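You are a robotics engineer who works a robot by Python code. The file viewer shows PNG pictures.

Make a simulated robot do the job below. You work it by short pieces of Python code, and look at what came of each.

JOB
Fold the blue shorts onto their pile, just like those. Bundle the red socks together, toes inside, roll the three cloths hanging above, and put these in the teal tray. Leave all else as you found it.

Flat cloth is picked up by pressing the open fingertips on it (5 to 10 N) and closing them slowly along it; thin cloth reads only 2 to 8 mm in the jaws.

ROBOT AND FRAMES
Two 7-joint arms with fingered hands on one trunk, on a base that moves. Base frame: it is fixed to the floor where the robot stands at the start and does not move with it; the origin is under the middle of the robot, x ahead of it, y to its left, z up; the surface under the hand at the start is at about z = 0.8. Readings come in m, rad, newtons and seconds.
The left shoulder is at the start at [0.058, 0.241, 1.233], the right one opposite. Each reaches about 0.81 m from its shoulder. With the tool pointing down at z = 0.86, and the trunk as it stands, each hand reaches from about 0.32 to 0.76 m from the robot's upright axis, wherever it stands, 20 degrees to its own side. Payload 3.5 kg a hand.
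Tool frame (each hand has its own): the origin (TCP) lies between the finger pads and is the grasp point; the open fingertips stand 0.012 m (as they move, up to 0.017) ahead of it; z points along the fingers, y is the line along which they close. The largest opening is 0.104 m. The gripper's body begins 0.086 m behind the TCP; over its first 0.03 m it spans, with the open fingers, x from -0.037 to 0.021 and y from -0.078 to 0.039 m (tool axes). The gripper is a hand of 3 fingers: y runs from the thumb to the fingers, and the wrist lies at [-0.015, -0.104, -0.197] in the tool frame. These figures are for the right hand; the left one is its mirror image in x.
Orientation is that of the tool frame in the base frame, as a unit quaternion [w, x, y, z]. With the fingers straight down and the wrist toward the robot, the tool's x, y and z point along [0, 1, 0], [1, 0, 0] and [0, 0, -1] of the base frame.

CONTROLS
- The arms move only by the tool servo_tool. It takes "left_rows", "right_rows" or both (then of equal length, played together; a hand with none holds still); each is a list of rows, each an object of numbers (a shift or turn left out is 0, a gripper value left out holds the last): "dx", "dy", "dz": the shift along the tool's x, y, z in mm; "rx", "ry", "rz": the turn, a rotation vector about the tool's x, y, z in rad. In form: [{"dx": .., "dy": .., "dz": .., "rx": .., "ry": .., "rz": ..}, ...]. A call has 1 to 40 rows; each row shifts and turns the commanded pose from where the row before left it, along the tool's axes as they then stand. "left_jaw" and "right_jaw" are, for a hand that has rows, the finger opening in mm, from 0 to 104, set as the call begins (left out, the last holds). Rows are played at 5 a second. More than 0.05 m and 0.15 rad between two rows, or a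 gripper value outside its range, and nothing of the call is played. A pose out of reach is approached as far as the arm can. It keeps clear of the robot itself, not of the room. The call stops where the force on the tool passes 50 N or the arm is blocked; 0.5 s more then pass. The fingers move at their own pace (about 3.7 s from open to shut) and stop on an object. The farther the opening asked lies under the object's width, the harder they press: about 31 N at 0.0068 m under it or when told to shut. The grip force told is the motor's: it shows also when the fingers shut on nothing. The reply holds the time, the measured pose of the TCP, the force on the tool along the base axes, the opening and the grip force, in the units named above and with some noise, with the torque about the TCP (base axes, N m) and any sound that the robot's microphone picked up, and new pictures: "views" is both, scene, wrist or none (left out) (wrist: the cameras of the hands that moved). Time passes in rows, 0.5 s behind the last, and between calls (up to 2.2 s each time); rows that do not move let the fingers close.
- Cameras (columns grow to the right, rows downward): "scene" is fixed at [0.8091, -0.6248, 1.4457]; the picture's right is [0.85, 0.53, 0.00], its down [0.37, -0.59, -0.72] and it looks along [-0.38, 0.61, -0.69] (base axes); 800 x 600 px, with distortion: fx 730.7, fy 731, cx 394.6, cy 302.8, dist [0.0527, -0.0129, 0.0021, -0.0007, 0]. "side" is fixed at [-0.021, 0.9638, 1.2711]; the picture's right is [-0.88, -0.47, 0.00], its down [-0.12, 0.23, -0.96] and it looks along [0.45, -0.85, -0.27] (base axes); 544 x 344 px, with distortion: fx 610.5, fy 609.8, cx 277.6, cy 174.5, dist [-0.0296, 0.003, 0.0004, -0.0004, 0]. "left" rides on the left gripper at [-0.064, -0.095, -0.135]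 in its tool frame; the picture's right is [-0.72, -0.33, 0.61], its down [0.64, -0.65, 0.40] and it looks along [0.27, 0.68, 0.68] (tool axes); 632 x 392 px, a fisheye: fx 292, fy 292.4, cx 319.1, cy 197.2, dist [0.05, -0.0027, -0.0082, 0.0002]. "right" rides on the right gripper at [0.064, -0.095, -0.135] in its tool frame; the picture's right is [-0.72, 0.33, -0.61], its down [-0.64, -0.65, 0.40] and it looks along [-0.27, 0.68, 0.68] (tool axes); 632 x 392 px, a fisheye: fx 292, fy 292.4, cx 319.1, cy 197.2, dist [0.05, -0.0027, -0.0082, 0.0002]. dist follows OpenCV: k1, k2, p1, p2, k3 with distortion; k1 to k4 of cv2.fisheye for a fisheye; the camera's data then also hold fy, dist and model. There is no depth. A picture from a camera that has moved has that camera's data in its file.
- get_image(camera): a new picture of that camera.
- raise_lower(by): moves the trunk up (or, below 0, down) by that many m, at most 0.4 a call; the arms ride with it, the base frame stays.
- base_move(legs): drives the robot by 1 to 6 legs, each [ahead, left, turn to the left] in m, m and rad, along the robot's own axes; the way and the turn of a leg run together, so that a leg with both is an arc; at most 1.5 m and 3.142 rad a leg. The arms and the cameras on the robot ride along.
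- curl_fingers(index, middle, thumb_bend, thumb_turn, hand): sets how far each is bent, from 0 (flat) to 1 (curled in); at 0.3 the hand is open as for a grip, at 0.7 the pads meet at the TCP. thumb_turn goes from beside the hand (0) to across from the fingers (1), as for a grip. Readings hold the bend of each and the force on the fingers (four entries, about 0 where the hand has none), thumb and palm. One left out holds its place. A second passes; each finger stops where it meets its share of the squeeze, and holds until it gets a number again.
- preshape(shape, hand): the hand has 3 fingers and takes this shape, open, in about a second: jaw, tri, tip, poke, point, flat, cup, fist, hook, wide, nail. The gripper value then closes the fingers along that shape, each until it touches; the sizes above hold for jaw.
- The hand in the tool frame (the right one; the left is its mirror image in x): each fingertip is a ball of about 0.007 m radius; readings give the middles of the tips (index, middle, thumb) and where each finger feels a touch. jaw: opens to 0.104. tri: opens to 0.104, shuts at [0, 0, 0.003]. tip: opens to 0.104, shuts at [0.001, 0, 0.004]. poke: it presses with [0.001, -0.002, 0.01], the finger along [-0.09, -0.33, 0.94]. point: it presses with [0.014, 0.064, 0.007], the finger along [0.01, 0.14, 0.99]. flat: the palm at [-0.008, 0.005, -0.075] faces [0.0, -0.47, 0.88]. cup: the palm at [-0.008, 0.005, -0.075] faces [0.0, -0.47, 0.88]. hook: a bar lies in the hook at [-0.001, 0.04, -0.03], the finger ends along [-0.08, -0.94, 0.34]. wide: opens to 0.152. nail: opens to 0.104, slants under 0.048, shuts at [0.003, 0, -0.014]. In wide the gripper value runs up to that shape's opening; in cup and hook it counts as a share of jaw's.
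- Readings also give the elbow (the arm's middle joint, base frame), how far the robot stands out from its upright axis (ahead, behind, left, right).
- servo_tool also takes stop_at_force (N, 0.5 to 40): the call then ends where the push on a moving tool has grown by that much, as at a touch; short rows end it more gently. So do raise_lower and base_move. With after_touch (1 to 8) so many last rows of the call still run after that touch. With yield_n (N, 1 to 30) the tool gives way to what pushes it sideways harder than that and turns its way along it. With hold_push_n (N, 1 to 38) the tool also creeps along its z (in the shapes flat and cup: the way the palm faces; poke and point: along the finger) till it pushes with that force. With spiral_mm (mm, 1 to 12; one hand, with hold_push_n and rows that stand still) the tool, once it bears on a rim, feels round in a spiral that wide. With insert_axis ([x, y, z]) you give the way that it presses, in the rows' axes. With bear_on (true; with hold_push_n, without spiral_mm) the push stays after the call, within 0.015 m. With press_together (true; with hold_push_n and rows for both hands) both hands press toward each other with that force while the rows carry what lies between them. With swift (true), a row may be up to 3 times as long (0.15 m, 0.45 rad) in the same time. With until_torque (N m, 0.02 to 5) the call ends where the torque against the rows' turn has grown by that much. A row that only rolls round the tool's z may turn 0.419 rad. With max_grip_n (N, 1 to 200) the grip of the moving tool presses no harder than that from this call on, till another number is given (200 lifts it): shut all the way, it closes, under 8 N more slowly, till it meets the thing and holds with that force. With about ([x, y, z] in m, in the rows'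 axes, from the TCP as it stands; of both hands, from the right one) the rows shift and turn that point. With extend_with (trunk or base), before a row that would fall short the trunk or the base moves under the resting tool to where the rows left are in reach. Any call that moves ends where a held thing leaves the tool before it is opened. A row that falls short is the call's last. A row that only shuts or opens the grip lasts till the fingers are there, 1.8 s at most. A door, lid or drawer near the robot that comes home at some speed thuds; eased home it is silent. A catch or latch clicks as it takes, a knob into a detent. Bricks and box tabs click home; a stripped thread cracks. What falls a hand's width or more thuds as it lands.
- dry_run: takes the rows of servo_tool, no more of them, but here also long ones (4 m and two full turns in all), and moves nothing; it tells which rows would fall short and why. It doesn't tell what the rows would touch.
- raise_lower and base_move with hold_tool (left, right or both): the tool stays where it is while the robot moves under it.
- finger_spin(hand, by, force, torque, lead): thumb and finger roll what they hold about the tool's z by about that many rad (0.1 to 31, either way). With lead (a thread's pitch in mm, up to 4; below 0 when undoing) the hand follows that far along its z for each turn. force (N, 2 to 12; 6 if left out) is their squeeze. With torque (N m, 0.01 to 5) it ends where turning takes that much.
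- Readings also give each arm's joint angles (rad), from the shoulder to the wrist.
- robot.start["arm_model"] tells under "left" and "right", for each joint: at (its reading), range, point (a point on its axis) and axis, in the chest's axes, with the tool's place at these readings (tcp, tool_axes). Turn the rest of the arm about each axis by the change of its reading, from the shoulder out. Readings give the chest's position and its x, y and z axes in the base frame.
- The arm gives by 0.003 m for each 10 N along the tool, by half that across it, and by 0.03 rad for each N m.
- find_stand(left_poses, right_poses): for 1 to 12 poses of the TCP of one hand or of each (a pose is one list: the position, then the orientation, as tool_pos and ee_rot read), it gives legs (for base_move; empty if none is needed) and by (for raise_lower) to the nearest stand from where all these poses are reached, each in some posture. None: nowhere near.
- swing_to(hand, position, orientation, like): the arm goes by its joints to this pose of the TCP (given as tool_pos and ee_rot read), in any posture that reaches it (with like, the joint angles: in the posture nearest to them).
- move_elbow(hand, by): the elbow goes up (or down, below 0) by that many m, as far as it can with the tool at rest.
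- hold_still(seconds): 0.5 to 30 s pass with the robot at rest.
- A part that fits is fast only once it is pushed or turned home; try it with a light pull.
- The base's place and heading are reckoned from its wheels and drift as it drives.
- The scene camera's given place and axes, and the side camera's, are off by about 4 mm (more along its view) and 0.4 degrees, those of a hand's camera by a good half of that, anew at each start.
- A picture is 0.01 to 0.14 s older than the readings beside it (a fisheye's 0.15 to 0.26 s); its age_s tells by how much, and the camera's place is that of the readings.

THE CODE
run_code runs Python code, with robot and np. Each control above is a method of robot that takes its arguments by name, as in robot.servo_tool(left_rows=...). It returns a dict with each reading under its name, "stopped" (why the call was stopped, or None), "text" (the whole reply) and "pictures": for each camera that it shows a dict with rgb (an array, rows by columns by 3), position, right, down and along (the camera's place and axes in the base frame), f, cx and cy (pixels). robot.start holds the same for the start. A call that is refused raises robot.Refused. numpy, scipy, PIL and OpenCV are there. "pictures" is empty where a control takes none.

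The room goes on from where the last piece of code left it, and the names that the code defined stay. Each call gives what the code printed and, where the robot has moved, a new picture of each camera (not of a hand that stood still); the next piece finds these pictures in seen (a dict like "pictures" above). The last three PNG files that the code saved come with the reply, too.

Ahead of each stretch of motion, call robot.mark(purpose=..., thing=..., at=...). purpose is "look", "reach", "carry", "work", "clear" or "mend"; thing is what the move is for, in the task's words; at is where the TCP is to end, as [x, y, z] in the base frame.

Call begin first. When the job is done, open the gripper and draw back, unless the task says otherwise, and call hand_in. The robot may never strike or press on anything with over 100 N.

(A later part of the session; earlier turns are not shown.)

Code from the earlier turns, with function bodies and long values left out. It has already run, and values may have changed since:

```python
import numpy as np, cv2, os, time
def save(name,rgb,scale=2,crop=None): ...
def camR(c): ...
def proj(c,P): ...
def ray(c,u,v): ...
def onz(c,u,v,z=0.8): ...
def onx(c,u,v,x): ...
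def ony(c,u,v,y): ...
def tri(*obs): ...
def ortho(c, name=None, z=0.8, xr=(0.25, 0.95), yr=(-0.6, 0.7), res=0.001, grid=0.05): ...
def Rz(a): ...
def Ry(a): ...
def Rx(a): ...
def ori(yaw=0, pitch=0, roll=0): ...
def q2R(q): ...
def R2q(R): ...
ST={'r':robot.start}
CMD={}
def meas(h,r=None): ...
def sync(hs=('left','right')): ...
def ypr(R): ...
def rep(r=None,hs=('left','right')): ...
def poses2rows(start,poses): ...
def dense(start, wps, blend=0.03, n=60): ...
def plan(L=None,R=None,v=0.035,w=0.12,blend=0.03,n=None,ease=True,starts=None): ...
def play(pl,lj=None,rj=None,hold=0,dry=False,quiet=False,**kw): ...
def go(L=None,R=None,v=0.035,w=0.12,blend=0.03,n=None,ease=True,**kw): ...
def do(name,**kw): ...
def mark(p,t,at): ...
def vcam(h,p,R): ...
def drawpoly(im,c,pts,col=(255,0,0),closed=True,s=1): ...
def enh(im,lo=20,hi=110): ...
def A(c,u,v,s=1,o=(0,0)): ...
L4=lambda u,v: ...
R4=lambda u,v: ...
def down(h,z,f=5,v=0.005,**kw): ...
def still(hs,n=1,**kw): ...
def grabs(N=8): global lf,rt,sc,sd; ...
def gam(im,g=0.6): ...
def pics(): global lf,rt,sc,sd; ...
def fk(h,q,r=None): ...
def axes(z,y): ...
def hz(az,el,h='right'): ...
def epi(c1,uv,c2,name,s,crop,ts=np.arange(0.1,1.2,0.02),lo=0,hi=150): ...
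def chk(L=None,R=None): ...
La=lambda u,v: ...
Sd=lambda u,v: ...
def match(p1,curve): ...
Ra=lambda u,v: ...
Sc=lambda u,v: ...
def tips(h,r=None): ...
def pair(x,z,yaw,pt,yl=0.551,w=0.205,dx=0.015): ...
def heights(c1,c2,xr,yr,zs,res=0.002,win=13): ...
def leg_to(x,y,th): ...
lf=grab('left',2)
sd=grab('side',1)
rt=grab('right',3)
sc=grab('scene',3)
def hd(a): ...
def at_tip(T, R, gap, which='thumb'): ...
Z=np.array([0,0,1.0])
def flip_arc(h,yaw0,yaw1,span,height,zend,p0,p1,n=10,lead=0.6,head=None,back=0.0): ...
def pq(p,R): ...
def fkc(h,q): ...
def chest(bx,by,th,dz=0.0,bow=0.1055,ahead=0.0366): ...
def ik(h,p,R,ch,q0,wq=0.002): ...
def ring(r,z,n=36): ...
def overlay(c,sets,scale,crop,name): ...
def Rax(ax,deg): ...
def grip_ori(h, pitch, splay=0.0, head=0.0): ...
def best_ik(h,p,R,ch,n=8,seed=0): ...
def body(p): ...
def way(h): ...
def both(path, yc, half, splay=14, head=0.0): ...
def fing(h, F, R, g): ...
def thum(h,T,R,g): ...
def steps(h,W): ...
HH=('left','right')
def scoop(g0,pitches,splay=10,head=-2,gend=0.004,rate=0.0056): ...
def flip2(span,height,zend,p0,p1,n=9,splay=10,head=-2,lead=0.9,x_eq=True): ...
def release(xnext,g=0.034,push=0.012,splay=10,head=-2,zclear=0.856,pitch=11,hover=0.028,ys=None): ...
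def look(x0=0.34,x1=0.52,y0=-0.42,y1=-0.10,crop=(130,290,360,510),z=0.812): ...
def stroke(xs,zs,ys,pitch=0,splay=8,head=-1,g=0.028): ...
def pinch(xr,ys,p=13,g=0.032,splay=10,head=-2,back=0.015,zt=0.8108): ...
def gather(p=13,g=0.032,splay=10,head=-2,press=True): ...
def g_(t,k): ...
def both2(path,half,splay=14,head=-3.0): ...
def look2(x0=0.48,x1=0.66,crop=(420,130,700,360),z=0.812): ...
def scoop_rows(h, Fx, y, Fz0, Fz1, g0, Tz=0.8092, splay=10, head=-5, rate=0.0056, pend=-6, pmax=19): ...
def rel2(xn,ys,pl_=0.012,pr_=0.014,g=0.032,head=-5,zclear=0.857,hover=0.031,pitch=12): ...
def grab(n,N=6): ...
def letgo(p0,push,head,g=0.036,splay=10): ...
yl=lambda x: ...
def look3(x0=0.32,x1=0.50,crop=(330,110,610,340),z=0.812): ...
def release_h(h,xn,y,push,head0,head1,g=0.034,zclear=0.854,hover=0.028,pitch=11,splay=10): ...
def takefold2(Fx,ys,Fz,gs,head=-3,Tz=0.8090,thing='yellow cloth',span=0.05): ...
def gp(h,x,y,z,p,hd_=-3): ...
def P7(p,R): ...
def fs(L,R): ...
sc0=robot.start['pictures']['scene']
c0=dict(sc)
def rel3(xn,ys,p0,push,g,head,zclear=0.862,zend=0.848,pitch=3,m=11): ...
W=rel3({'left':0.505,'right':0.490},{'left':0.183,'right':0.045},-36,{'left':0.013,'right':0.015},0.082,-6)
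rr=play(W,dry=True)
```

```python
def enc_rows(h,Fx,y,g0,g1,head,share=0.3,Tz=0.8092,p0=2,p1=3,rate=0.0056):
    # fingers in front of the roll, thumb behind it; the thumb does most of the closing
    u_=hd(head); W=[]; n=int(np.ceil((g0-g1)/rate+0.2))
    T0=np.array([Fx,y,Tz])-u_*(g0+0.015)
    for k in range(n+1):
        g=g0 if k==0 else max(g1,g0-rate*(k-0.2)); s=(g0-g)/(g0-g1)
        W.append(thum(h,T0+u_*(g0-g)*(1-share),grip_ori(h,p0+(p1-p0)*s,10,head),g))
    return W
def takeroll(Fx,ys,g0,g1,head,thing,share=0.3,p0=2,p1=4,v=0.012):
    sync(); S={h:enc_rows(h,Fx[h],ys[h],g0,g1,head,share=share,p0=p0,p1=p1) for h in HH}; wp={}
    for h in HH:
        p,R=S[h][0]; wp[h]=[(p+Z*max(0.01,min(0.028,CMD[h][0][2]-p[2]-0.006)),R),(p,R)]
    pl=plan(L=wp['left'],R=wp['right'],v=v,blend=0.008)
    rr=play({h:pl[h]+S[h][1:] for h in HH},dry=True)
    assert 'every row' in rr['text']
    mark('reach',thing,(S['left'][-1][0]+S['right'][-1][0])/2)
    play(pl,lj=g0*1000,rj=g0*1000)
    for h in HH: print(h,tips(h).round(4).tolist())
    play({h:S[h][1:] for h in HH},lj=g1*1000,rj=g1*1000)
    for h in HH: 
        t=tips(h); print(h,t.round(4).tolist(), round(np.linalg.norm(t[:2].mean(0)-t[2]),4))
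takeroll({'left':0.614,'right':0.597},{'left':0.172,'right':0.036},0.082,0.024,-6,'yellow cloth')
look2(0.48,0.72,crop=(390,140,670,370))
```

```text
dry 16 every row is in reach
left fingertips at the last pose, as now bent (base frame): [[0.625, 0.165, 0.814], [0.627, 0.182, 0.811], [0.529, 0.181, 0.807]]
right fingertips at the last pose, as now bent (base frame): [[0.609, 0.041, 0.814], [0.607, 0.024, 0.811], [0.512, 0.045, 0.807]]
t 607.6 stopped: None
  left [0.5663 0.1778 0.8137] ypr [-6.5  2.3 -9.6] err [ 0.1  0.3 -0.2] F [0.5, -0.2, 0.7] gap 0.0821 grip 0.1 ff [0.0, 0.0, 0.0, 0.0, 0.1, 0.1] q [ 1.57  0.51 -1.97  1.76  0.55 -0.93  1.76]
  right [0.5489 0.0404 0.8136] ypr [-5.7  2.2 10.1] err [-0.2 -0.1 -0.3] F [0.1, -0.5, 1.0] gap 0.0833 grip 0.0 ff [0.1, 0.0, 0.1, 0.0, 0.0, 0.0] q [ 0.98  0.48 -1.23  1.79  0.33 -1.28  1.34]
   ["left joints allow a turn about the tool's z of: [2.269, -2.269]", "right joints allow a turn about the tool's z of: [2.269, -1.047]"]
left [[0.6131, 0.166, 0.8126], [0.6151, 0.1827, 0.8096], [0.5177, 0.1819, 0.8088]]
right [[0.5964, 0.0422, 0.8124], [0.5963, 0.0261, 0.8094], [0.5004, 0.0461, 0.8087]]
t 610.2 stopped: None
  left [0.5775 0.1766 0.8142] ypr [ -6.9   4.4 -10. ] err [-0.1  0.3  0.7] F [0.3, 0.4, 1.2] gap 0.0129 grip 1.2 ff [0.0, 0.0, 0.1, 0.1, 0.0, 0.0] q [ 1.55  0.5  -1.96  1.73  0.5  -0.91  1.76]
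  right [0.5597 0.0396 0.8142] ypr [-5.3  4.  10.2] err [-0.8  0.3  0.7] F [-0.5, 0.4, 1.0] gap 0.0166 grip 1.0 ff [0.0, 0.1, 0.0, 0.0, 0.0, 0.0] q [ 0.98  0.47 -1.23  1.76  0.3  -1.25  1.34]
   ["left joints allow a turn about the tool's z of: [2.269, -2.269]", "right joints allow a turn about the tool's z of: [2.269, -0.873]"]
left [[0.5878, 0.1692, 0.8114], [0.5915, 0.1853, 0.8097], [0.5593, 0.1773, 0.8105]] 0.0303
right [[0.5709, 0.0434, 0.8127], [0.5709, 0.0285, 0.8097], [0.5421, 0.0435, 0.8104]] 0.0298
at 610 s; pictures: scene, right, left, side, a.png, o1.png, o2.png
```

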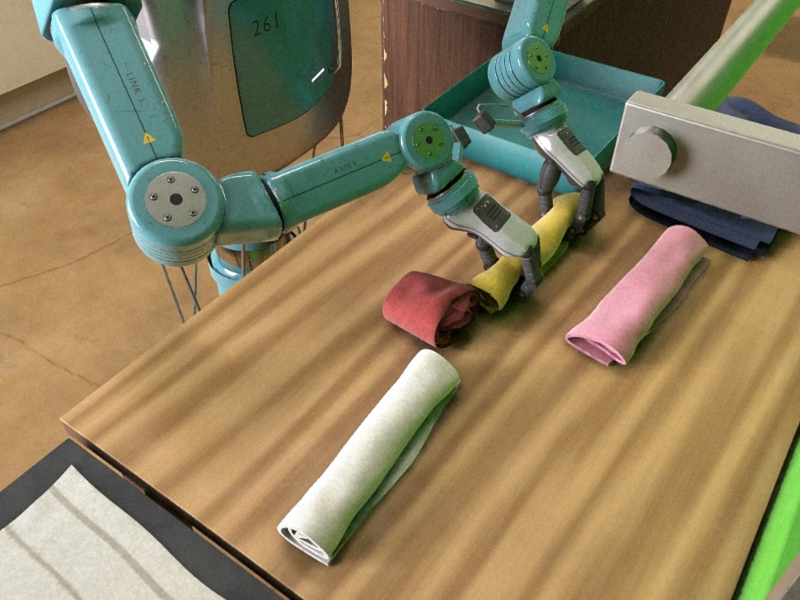

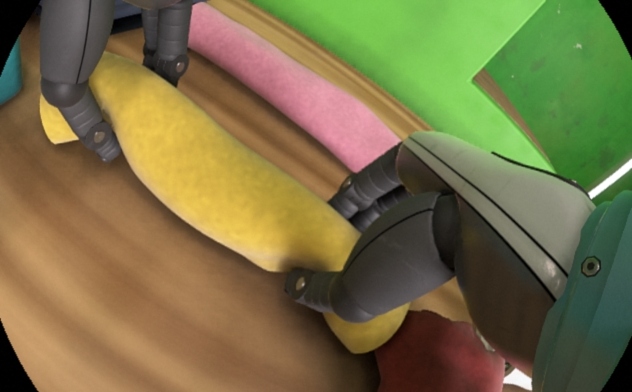

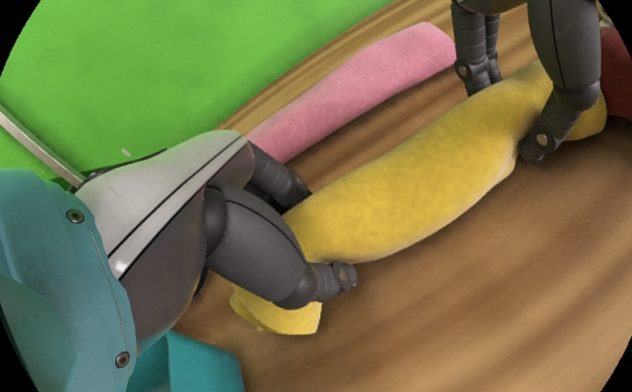

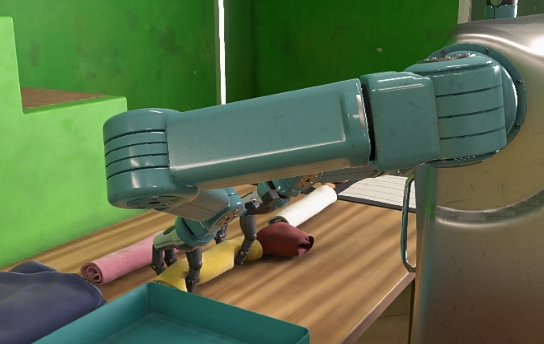

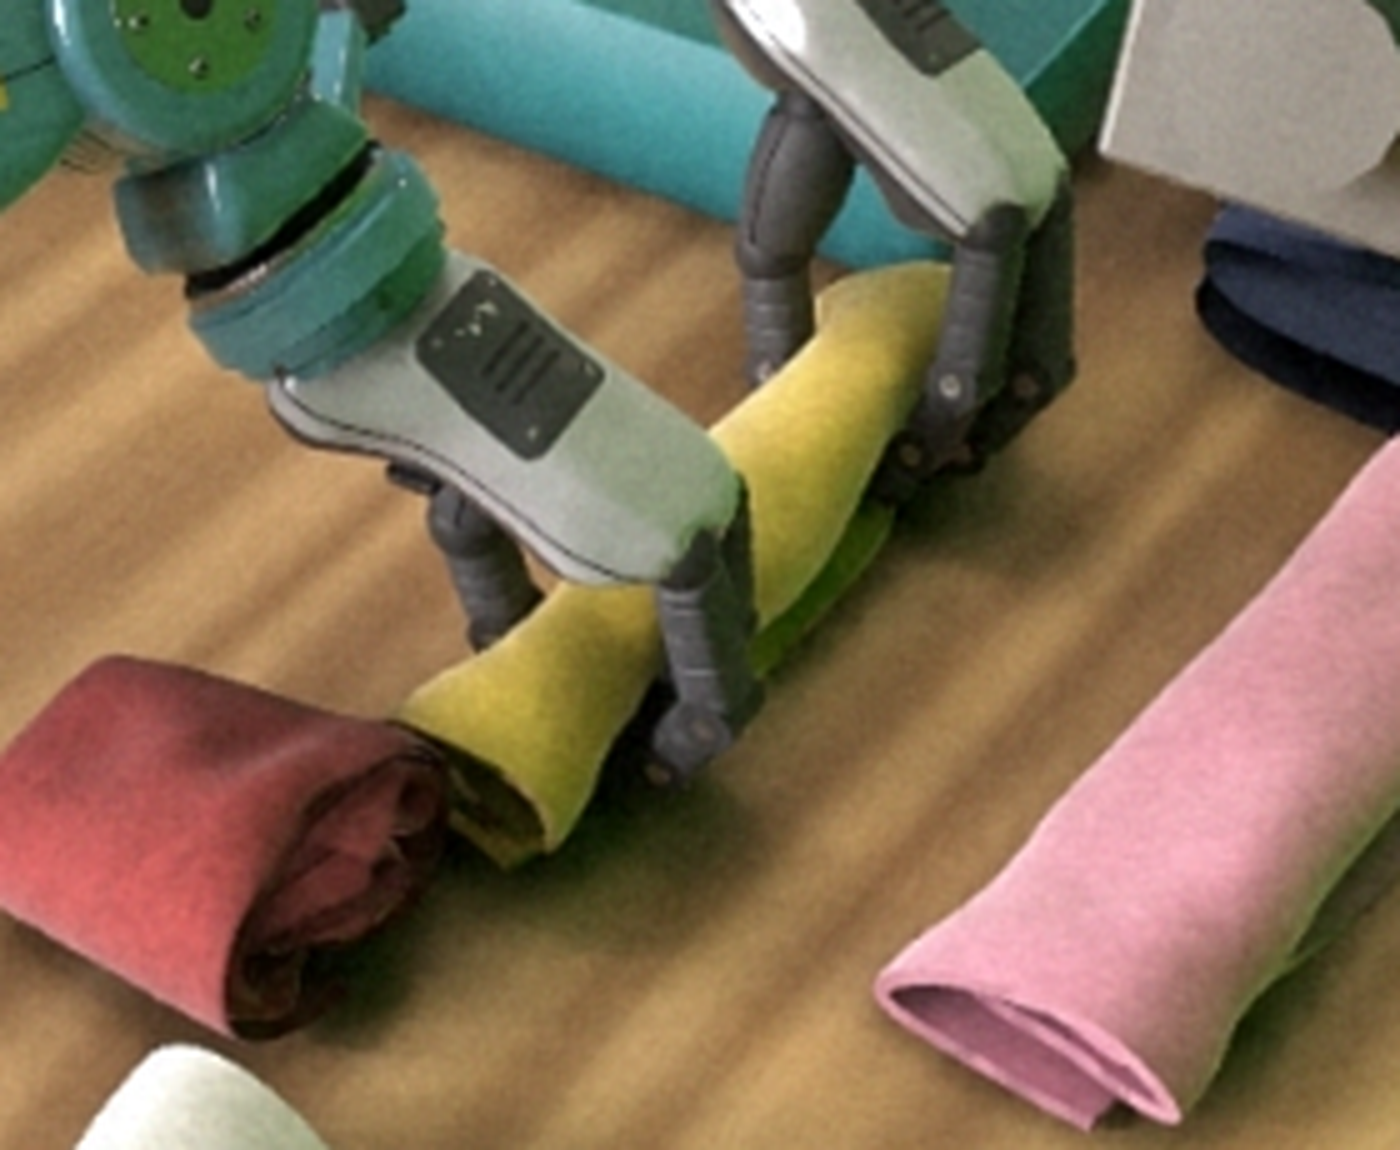

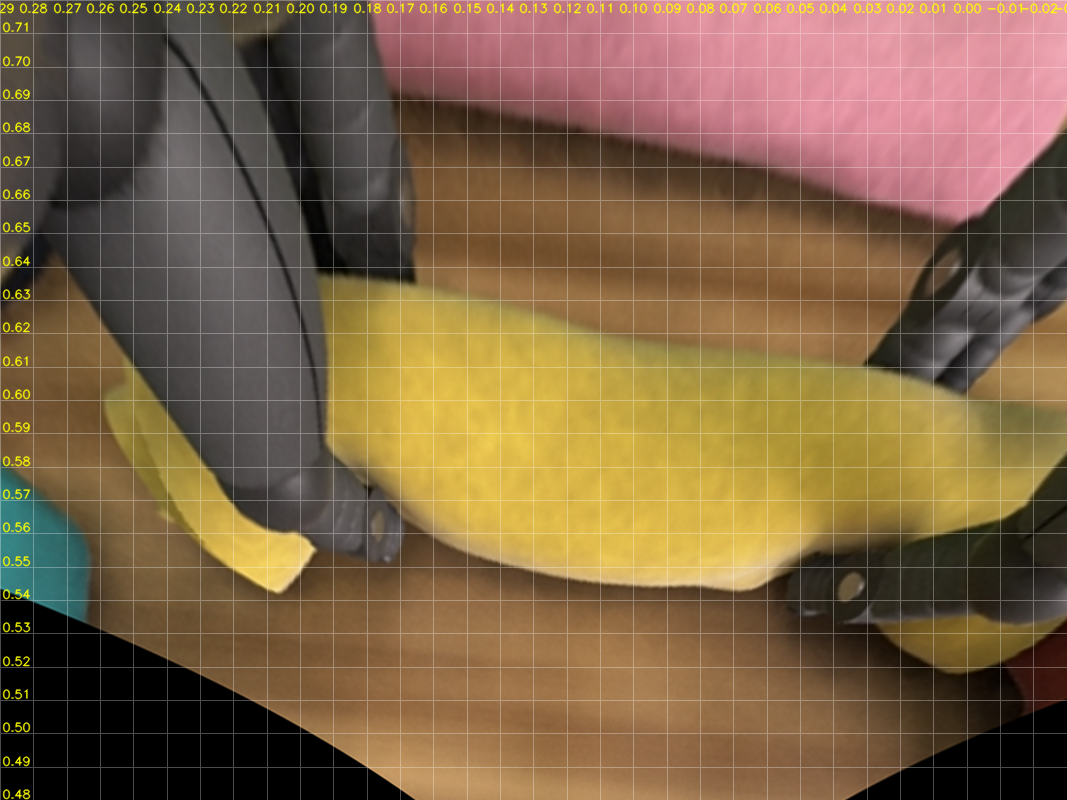

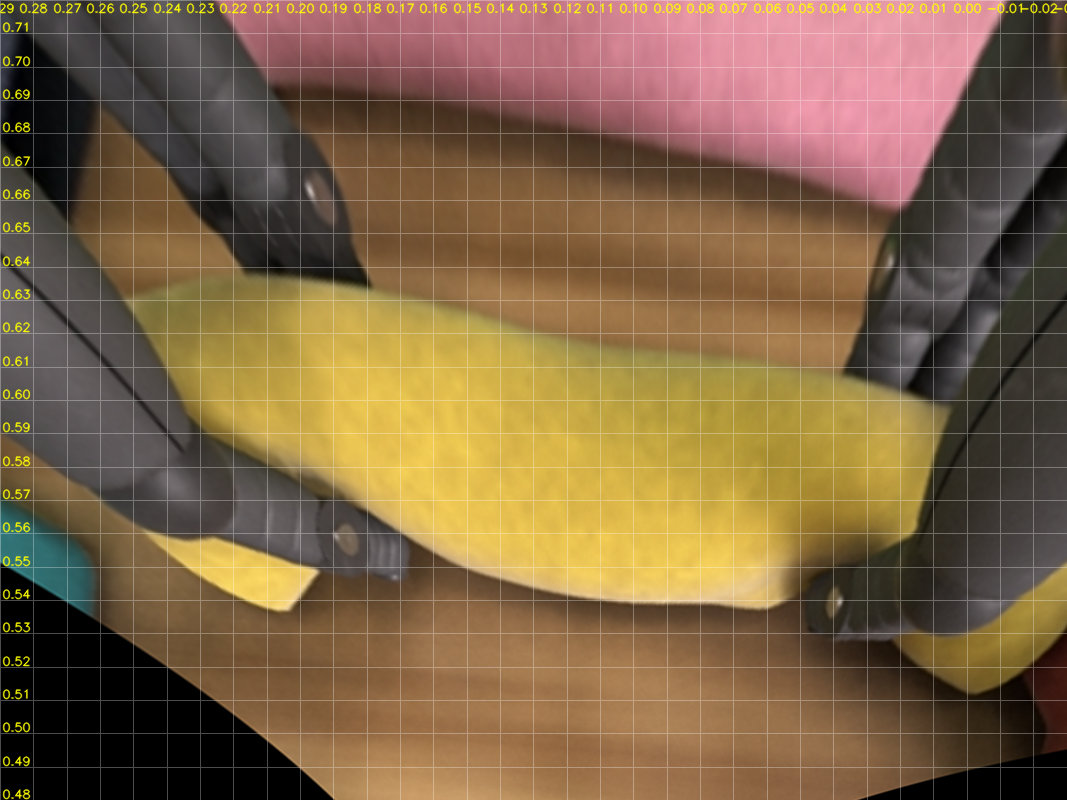

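```python
sync()
c=(CMD['left'][0]+CMD['right'][0])/2; half=np.linalg.norm(CMD['left'][0]-CMD['right'][0])/2; print(c,half)
wp=both2([(c[0]-0.003,c[1]+0.004,0.86,3),(c[0]-0.02,c[1]+0.015,0.915,2),(0.445,0.277,0.915,-2),(0.435,0.277,0.85,-10),(0.417,0.277,0.82,-22)],half,splay=10,head=-3)
pl=plan(L=wp['left'],R=wp['right'],v=0.03)
rr=play(pl,dry=True)
up={h:[(CMD[h][0]+np.array([-0.004,0.004,0.045]),CMD[h][1]),(CMD[h][0]+np.array([-0.015,0.010,0.09]),grip_ori(h,2,10,-5))] for h in HH}
pl=plan(L=up['left'],R=up['right'],v=0.014)
if 'every row' in rr['text']:
    mark('carry','yellow cloth',[0.322,0.44,0.82])
    play(pl,lj=14,rj=14,max_grip_n=5)
    for h in HH: 
        t=tips(h); print(h,t.round(4).tolist(), round(np.linalg.norm(t[:2].mean(0)-t[2]),4))
    pics(); save('a.png',sc['rgb'],4,(400,90,700,340)); save('b.png',sd['rgb'],4,(100,150,360,344))
```

```text
[0.5686 0.1081 0.8142] 0.06907575551523125
dry 15 every row is in reach
left fingertips at the last pose, as now bent (base frame): [[0.429, 0.338, 0.813], [0.43, 0.355, 0.81], [0.402, 0.344, 0.824]]
right fingertips at the last pose, as now bent (base frame): [[0.424, 0.213, 0.813], [0.422, 0.198, 0.809], [0.396, 0.211, 0.823]]
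t 612.3 stopped: None
  left [0.563  0.1862 0.9029] ypr [-4.9  2.  -9.6] err [ 0.5 -0.4 -1.3] F [1.2, 0.1, 0.1] gap 0.0144 grip 0.0 ff [0.0, 0.0, 0.1, 0.0, 0.0, 0.0] q [ 1.78  0.58 -1.93  1.92  0.77 -1.03  1.69]
  right [0.545  0.0494 0.9037] ypr [-4.8  2.4  9.8] err [ 0.3 -0.2 -0.5] F [-0.3, -0.1, -0.3] gap 0.0096 grip 0.8 ff [0.0, 0.0, 0.0, 0.0, 0.0, 0.0] q [ 1.12  0.47 -1.15  1.94  0.48 -1.5   1.31]
   ["left joints allow a turn about the tool's z of: [0.873, -2.269]", "right joints allow a turn about the tool's z of: [1.92, -3.665]"]
left [[0.577, 0.1789, 0.9004], [0.5788, 0.1946, 0.8973], [0.5478, 0.1868, 0.899]] 0.0301
right [[0.5549, 0.0541, 0.9007], [0.5534, 0.0383, 0.8983], [0.5273, 0.053, 0.9004]] 0.0277
at 612 s; pictures: scene, right, left, side, a.png, b.png
```

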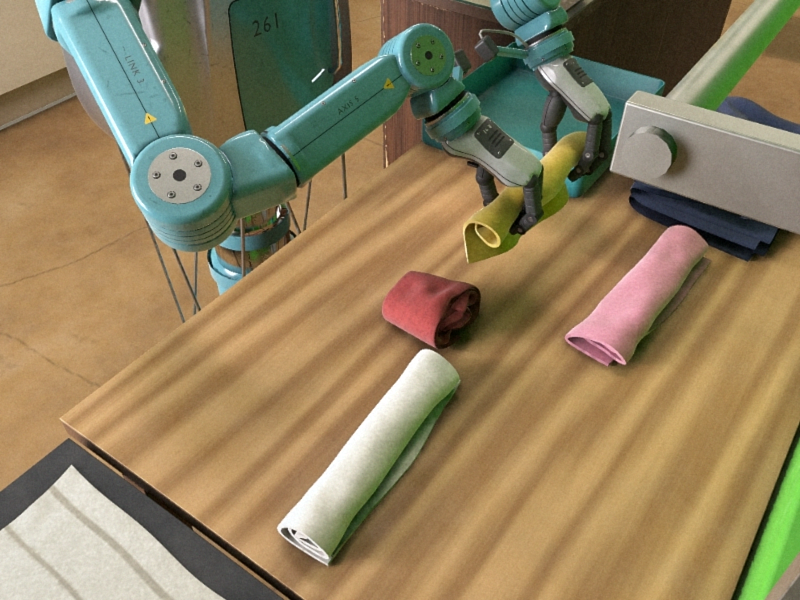

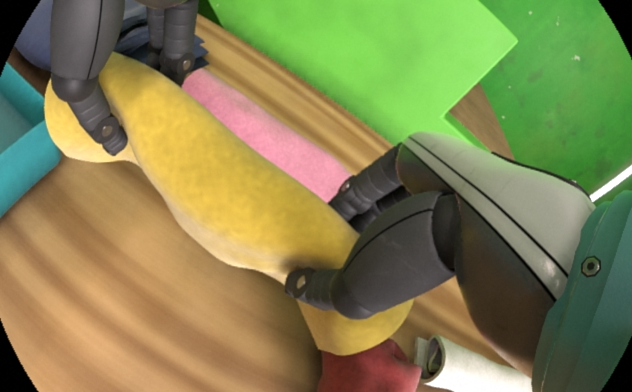

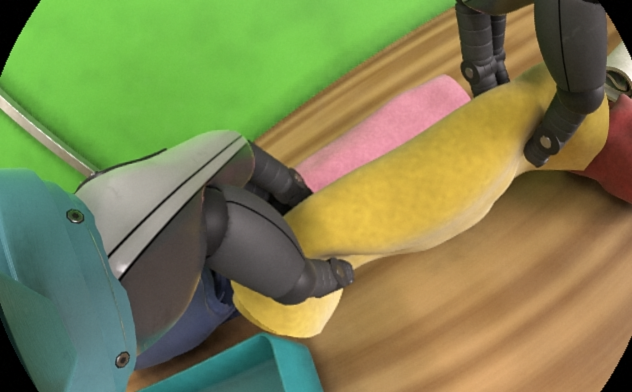

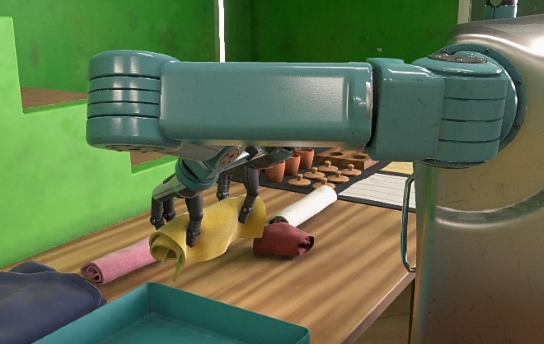

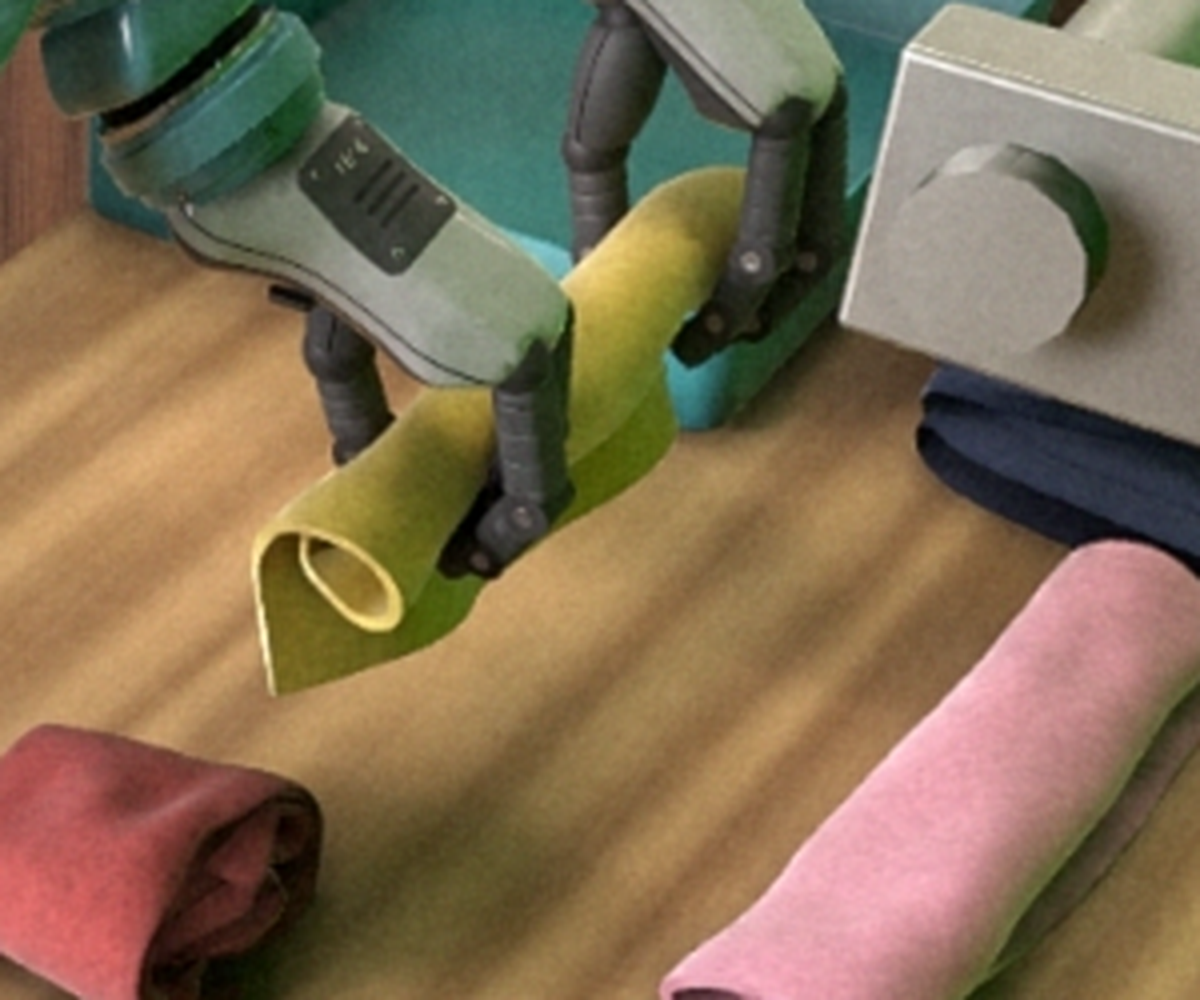

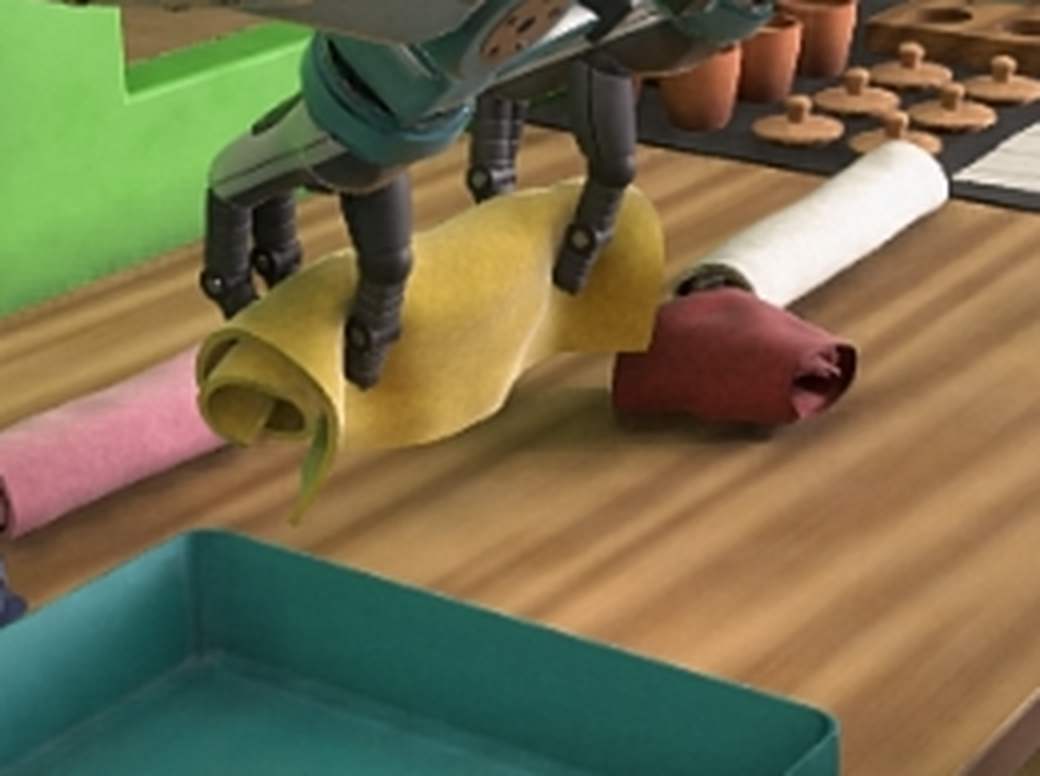

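```python
sync()
c=(CMD['left'][0]+CMD['right'][0])/2
wp=both2([(c[0]-0.012,c[1]+0.02,0.928,2),(0.465,0.277,0.93,-3)],half,splay=10,head=-3.5)
pl=plan(L=wp['left'],R=wp['right'],v=0.028)
rr=play(pl,dry=True)
if 'every row' in rr['text']:
    play(pl)
    lg=leg_to(-0.07,0.30,-0.056); print(lg)
    r=do('base_move',legs=[lg]); sync(); rep(); print(r['robot x, y, heading'])
    pics(); save('a.png',sc['rgb'],4,(380,0,700,230))
    ortho(lf,'o1.png',z=0.855,xr=(0.24,0.62),yr=(0.22,0.66),res=0.0005,grid=0.02)
    ortho(rt,'o2.png',z=0.855,xr=(0.24,0.62),yr=(0.22,0.66),res=0.0005,grid=0.02)
```

```text
dry 8 every row is in reach
left fingertips at the last pose, as now bent (base frame): [[0.483, 0.339, 0.927], [0.485, 0.356, 0.923], [0.454, 0.347, 0.928]]
right fingertips at the last pose, as now bent (base frame): [[0.471, 0.213, 0.927], [0.47, 0.197, 0.924], [0.443, 0.211, 0.928]]
t 614.7 stopped: None
  left [0.4698 0.3461 0.9301] ypr [ -3.2  -2.8 -10.5] err [0.6 0.2 0.1] F [0.6, 0.7, -0.1] gap 0.0137 grip 0.1 ff [0.0, 0.0, 0.1, 0.0, 0.1, 0.0] q [ 1.94  1.25 -2.01  2.36  0.9  -0.99  1.38]
  right [0.4606 0.2087 0.9306] ypr [-4.1 -3.4 10. ] err [-0.2  0.6  0.6] F [0.4, -0.2, -0.4] gap 0.0096 grip 0.4 ff [0.0, 0.0, 0.1, 0.0, 0.0, 0.0] q [ 1.24  0.01 -1.3   1.84  0.53 -1.79  1.58]
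   ["left joints allow a turn about the tool's z of: [0.698, -1.92]", "right joints allow a turn about the tool's z of: [1.571, -3.142]"]
[-0.09898214672219326, 0.157707116612619, 0.0]
t 616.5 stopped: None
  left [0.3788 0.5081 0.9299] ypr [ -3.2  -2.9 -10.4] err [0. 0. 0.] F [0.2, 0.6, 0.3] gap 0.0118 grip 1.1 ff [0.0, 0.0, 0.0, 0.1, 0.1, 0.0] q [ 1.94  1.25 -2.01  2.36  0.9  -0.99  1.38]
  right [0.3704 0.3702 0.9305] ypr [-4.  -3.3 10.1] err [0. 0. 0.] F [0.2, -0.3, 0.1] gap 0.0096 grip 0.4 ff [0.0, 0.0, 0.0, 0.1, 0.0, 0.0] q [ 1.24  0.01 -1.3   1.84  0.53 -1.79  1.57]
[-0.0677, 0.2959, -0.051]
at 617 s; pictures: scene, right, left, side, a.png, o1.png, o2.png
```

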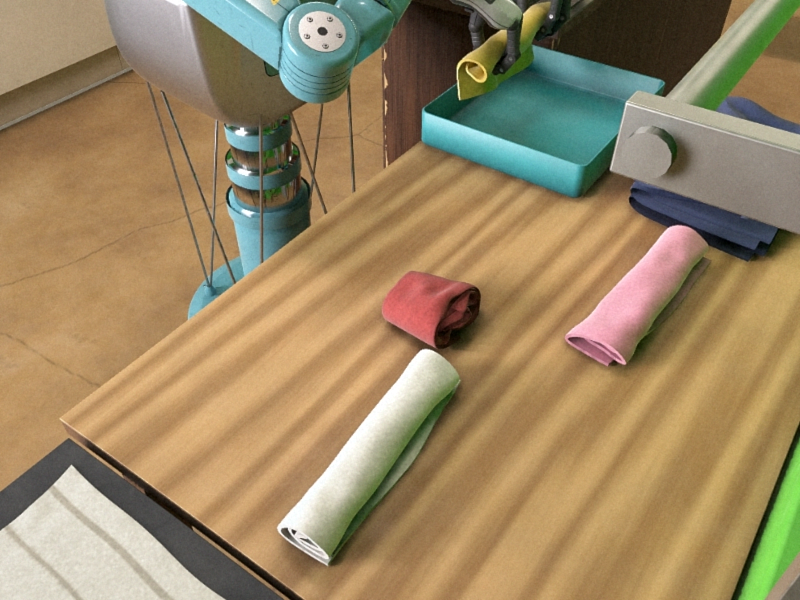

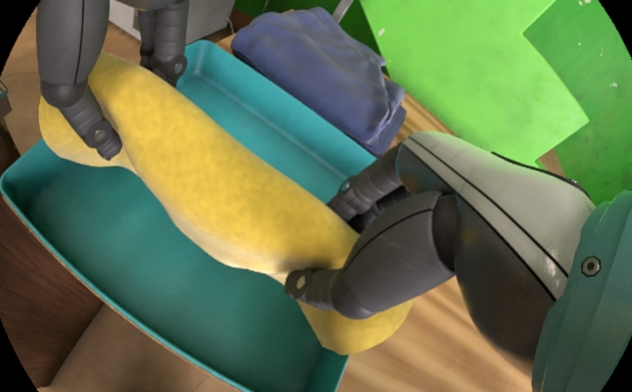

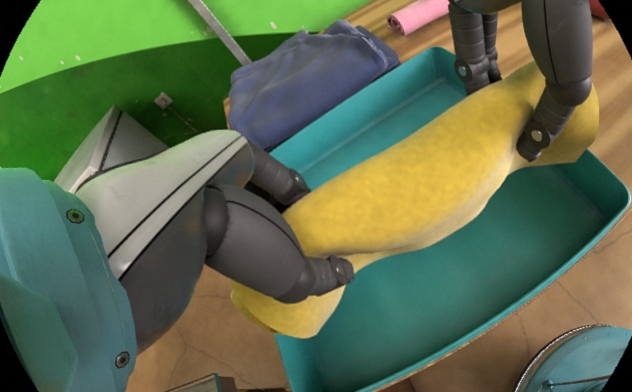

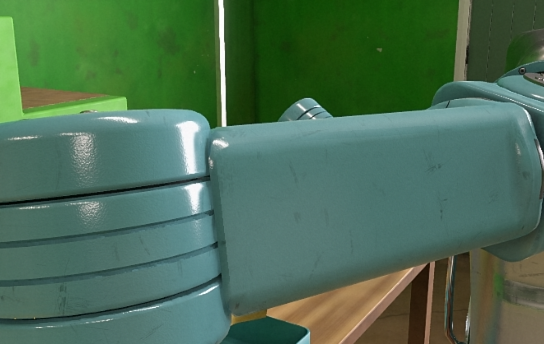

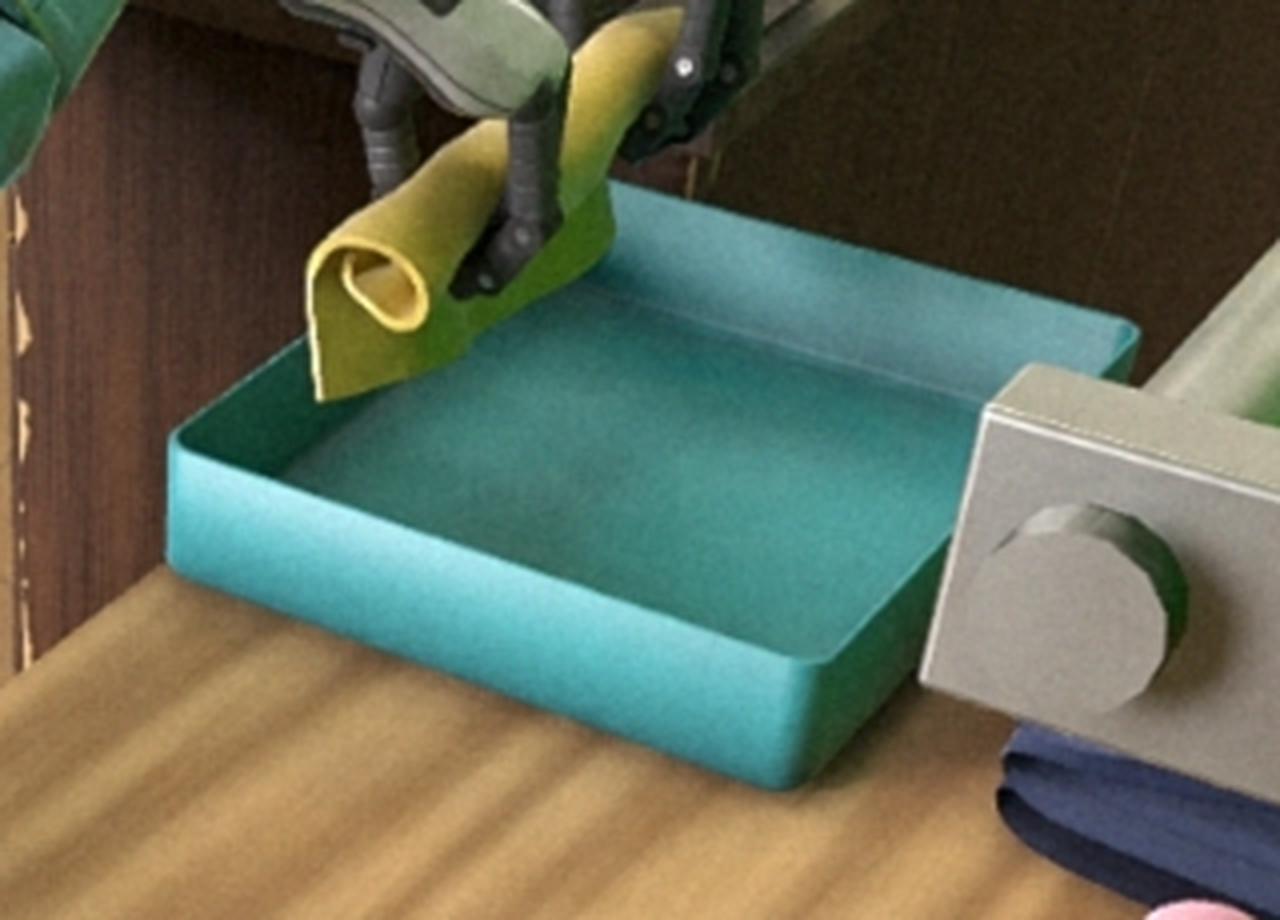

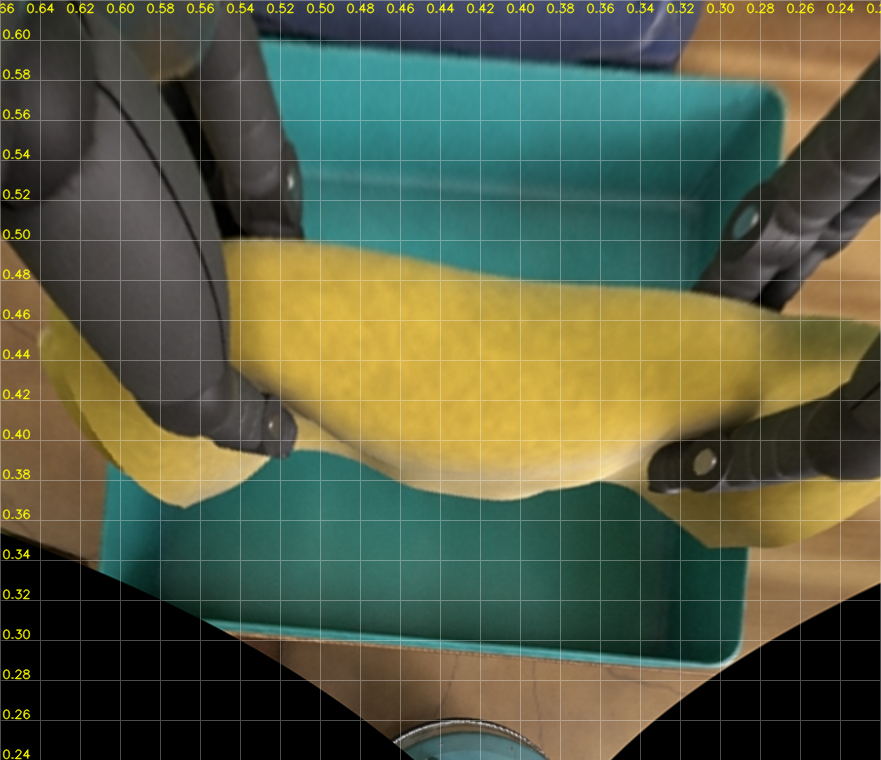

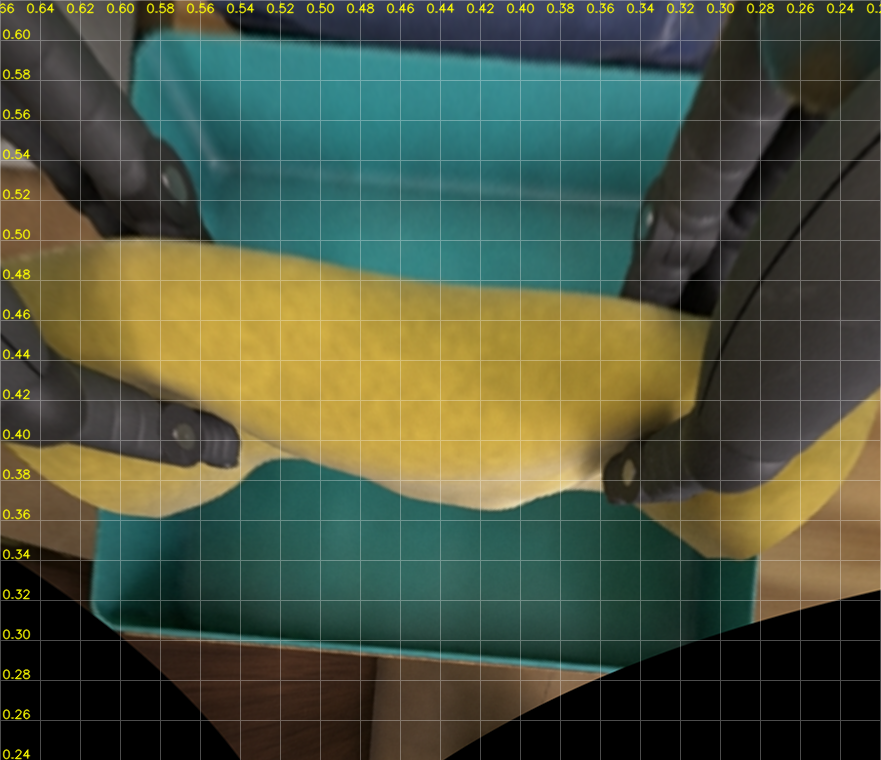

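```python
r=ST['r']; print([ (k,r[k]) for k in r if 'elbow' in k or 'stands' in k or 'chest' in k])
TH=-4.2
def setdown_rows(xf,yf,half,zf=0.826,pf=-20,head=TH,back=0.062,ztouch=0.858):
    u_=hd(head); F=np.array([xf,yf,0])
    path=[]
    for b,z,p in ((back,ztouch+0.022,0),(back,ztouch,0),(back-0.022,ztouch-0.014,-2),(0.018,zf+0.008,-10),(0,zf,pf)):
        q=F+u_*b; path.append((q[0],q[1],z,p))
    return both2(path,half,splay=10,head=head)
wp=setdown_rows(0.334,0.4445,half)
pl=plan(L=wp['left'],R=wp['right'],v=0.012,w=0.07,blend=0.012)
rr=play(pl,dry=True)
print([np.round(p,3).tolist() for p,R in pl['left']])
```

```text
[('left_elbow', [0.154, 0.802, 1.189]), ('right_elbow', [0.264, 0.06, 1.042]), ('stands out', [0.49, 0.24, 0.59, 0.3]), ('chest position', [-0.0144, 0.2926, 1.1782]), ('chest axes', [[0.9871, -0.0534, -0.1507], [0.054, 0.9985, -0.0003], [0.1505, -0.0079, 0.9886]])]
dry 14 every row is in reach
left fingertips at the last pose, as now bent (base frame): [[0.35, 0.506, 0.819], [0.349, 0.523, 0.816], [0.325, 0.514, 0.828]]
right fingertips at the last pose, as now bent (base frame): [[0.338, 0.38, 0.82], [0.335, 0.365, 0.817], [0.311, 0.377, 0.829]]
[[0.381, 0.508, 0.924], [0.386, 0.508, 0.914], [0.391, 0.509, 0.903], [0.396, 0.509, 0.892], [0.4, 0.509, 0.881], [0.401, 0.509, 0.869], [0.398, 0.509, 0.858], [0.389, 0.51, 0.85], [0.378, 0.511, 0.844], [0.368, 0.511, 0.839], [0.357, 0.512, 0.834], [0.35, 0.513, 0.831], [0.343, 0.513, 0.828], [0.339, 0.513, 0.826]]
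at 617 s; pictures: scene, side
```

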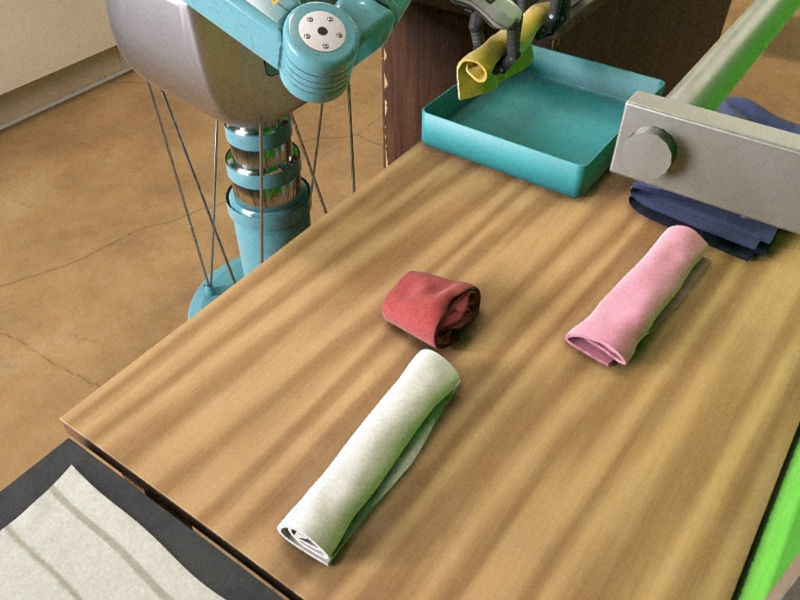

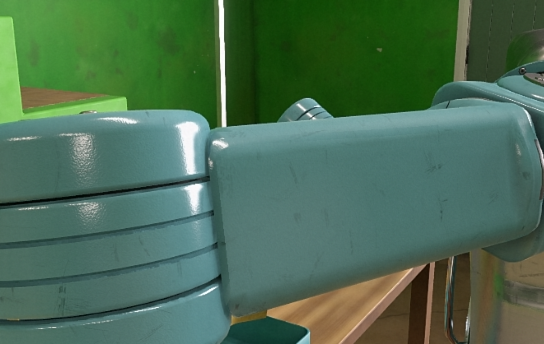

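```python
play(pl)
for h in HH: print(h,tips(h).round(4).tolist())
def lookT(z=0.812,x0=0.26,x1=0.62,crop=(400,0,700,220)):
    pics(); save('a.png',sc['rgb'],4.5,crop)
    ortho(lf,'o1.png',z=z,xr=(x0,x1),yr=(0.25,0.65),res=0.0004,grid=0.02)
    ortho(rt,'o2.png',z=z,xr=(x0,x1),yr=(0.25,0.65),res=0.0004,grid=0.02)
lookT(x1=0.48)
```

```text
t 620.3 stopped: None
  left [0.3388 0.5142 0.8262] ypr [ -0.7 -20.4  -9.5] err [-0.3  0.8  0.2] F [1.0, 0.6, -0.2] gap 0.0104 grip 0.4 ff [0.0, 0.0, 0.1, 0.0, 0.0, 0.0] q [ 1.78  1.12 -2.14  2.17  1.02 -0.88  1.32]
  right [0.3285 0.3764 0.8262] ypr [ -7.6 -20.5   9.3] err [-0.4  0.8  0.2] F [1.2, -1.0, -0.1] gap 0.0096 grip 0.5 ff [0.0, 0.0, 0.0, 0.1, 0.0, 0.1] q [ 1.06  0.02 -1.33  1.68  0.62 -1.65  1.55]
   ["left joints allow a turn about the tool's z of: [0.524, -2.443]", "right joints allow a turn about the tool's z of: [1.222, -2.618]"]
left [[0.3496, 0.5075, 0.8188], [0.3477, 0.5235, 0.8166], [0.3241, 0.5148, 0.8286]]
right [[0.3364, 0.3814, 0.8198], [0.3343, 0.3657, 0.8177], [0.3108, 0.3782, 0.8288]]
at 621 s; pictures: scene, right, left, side, a.png, o1.png, o2.png
```

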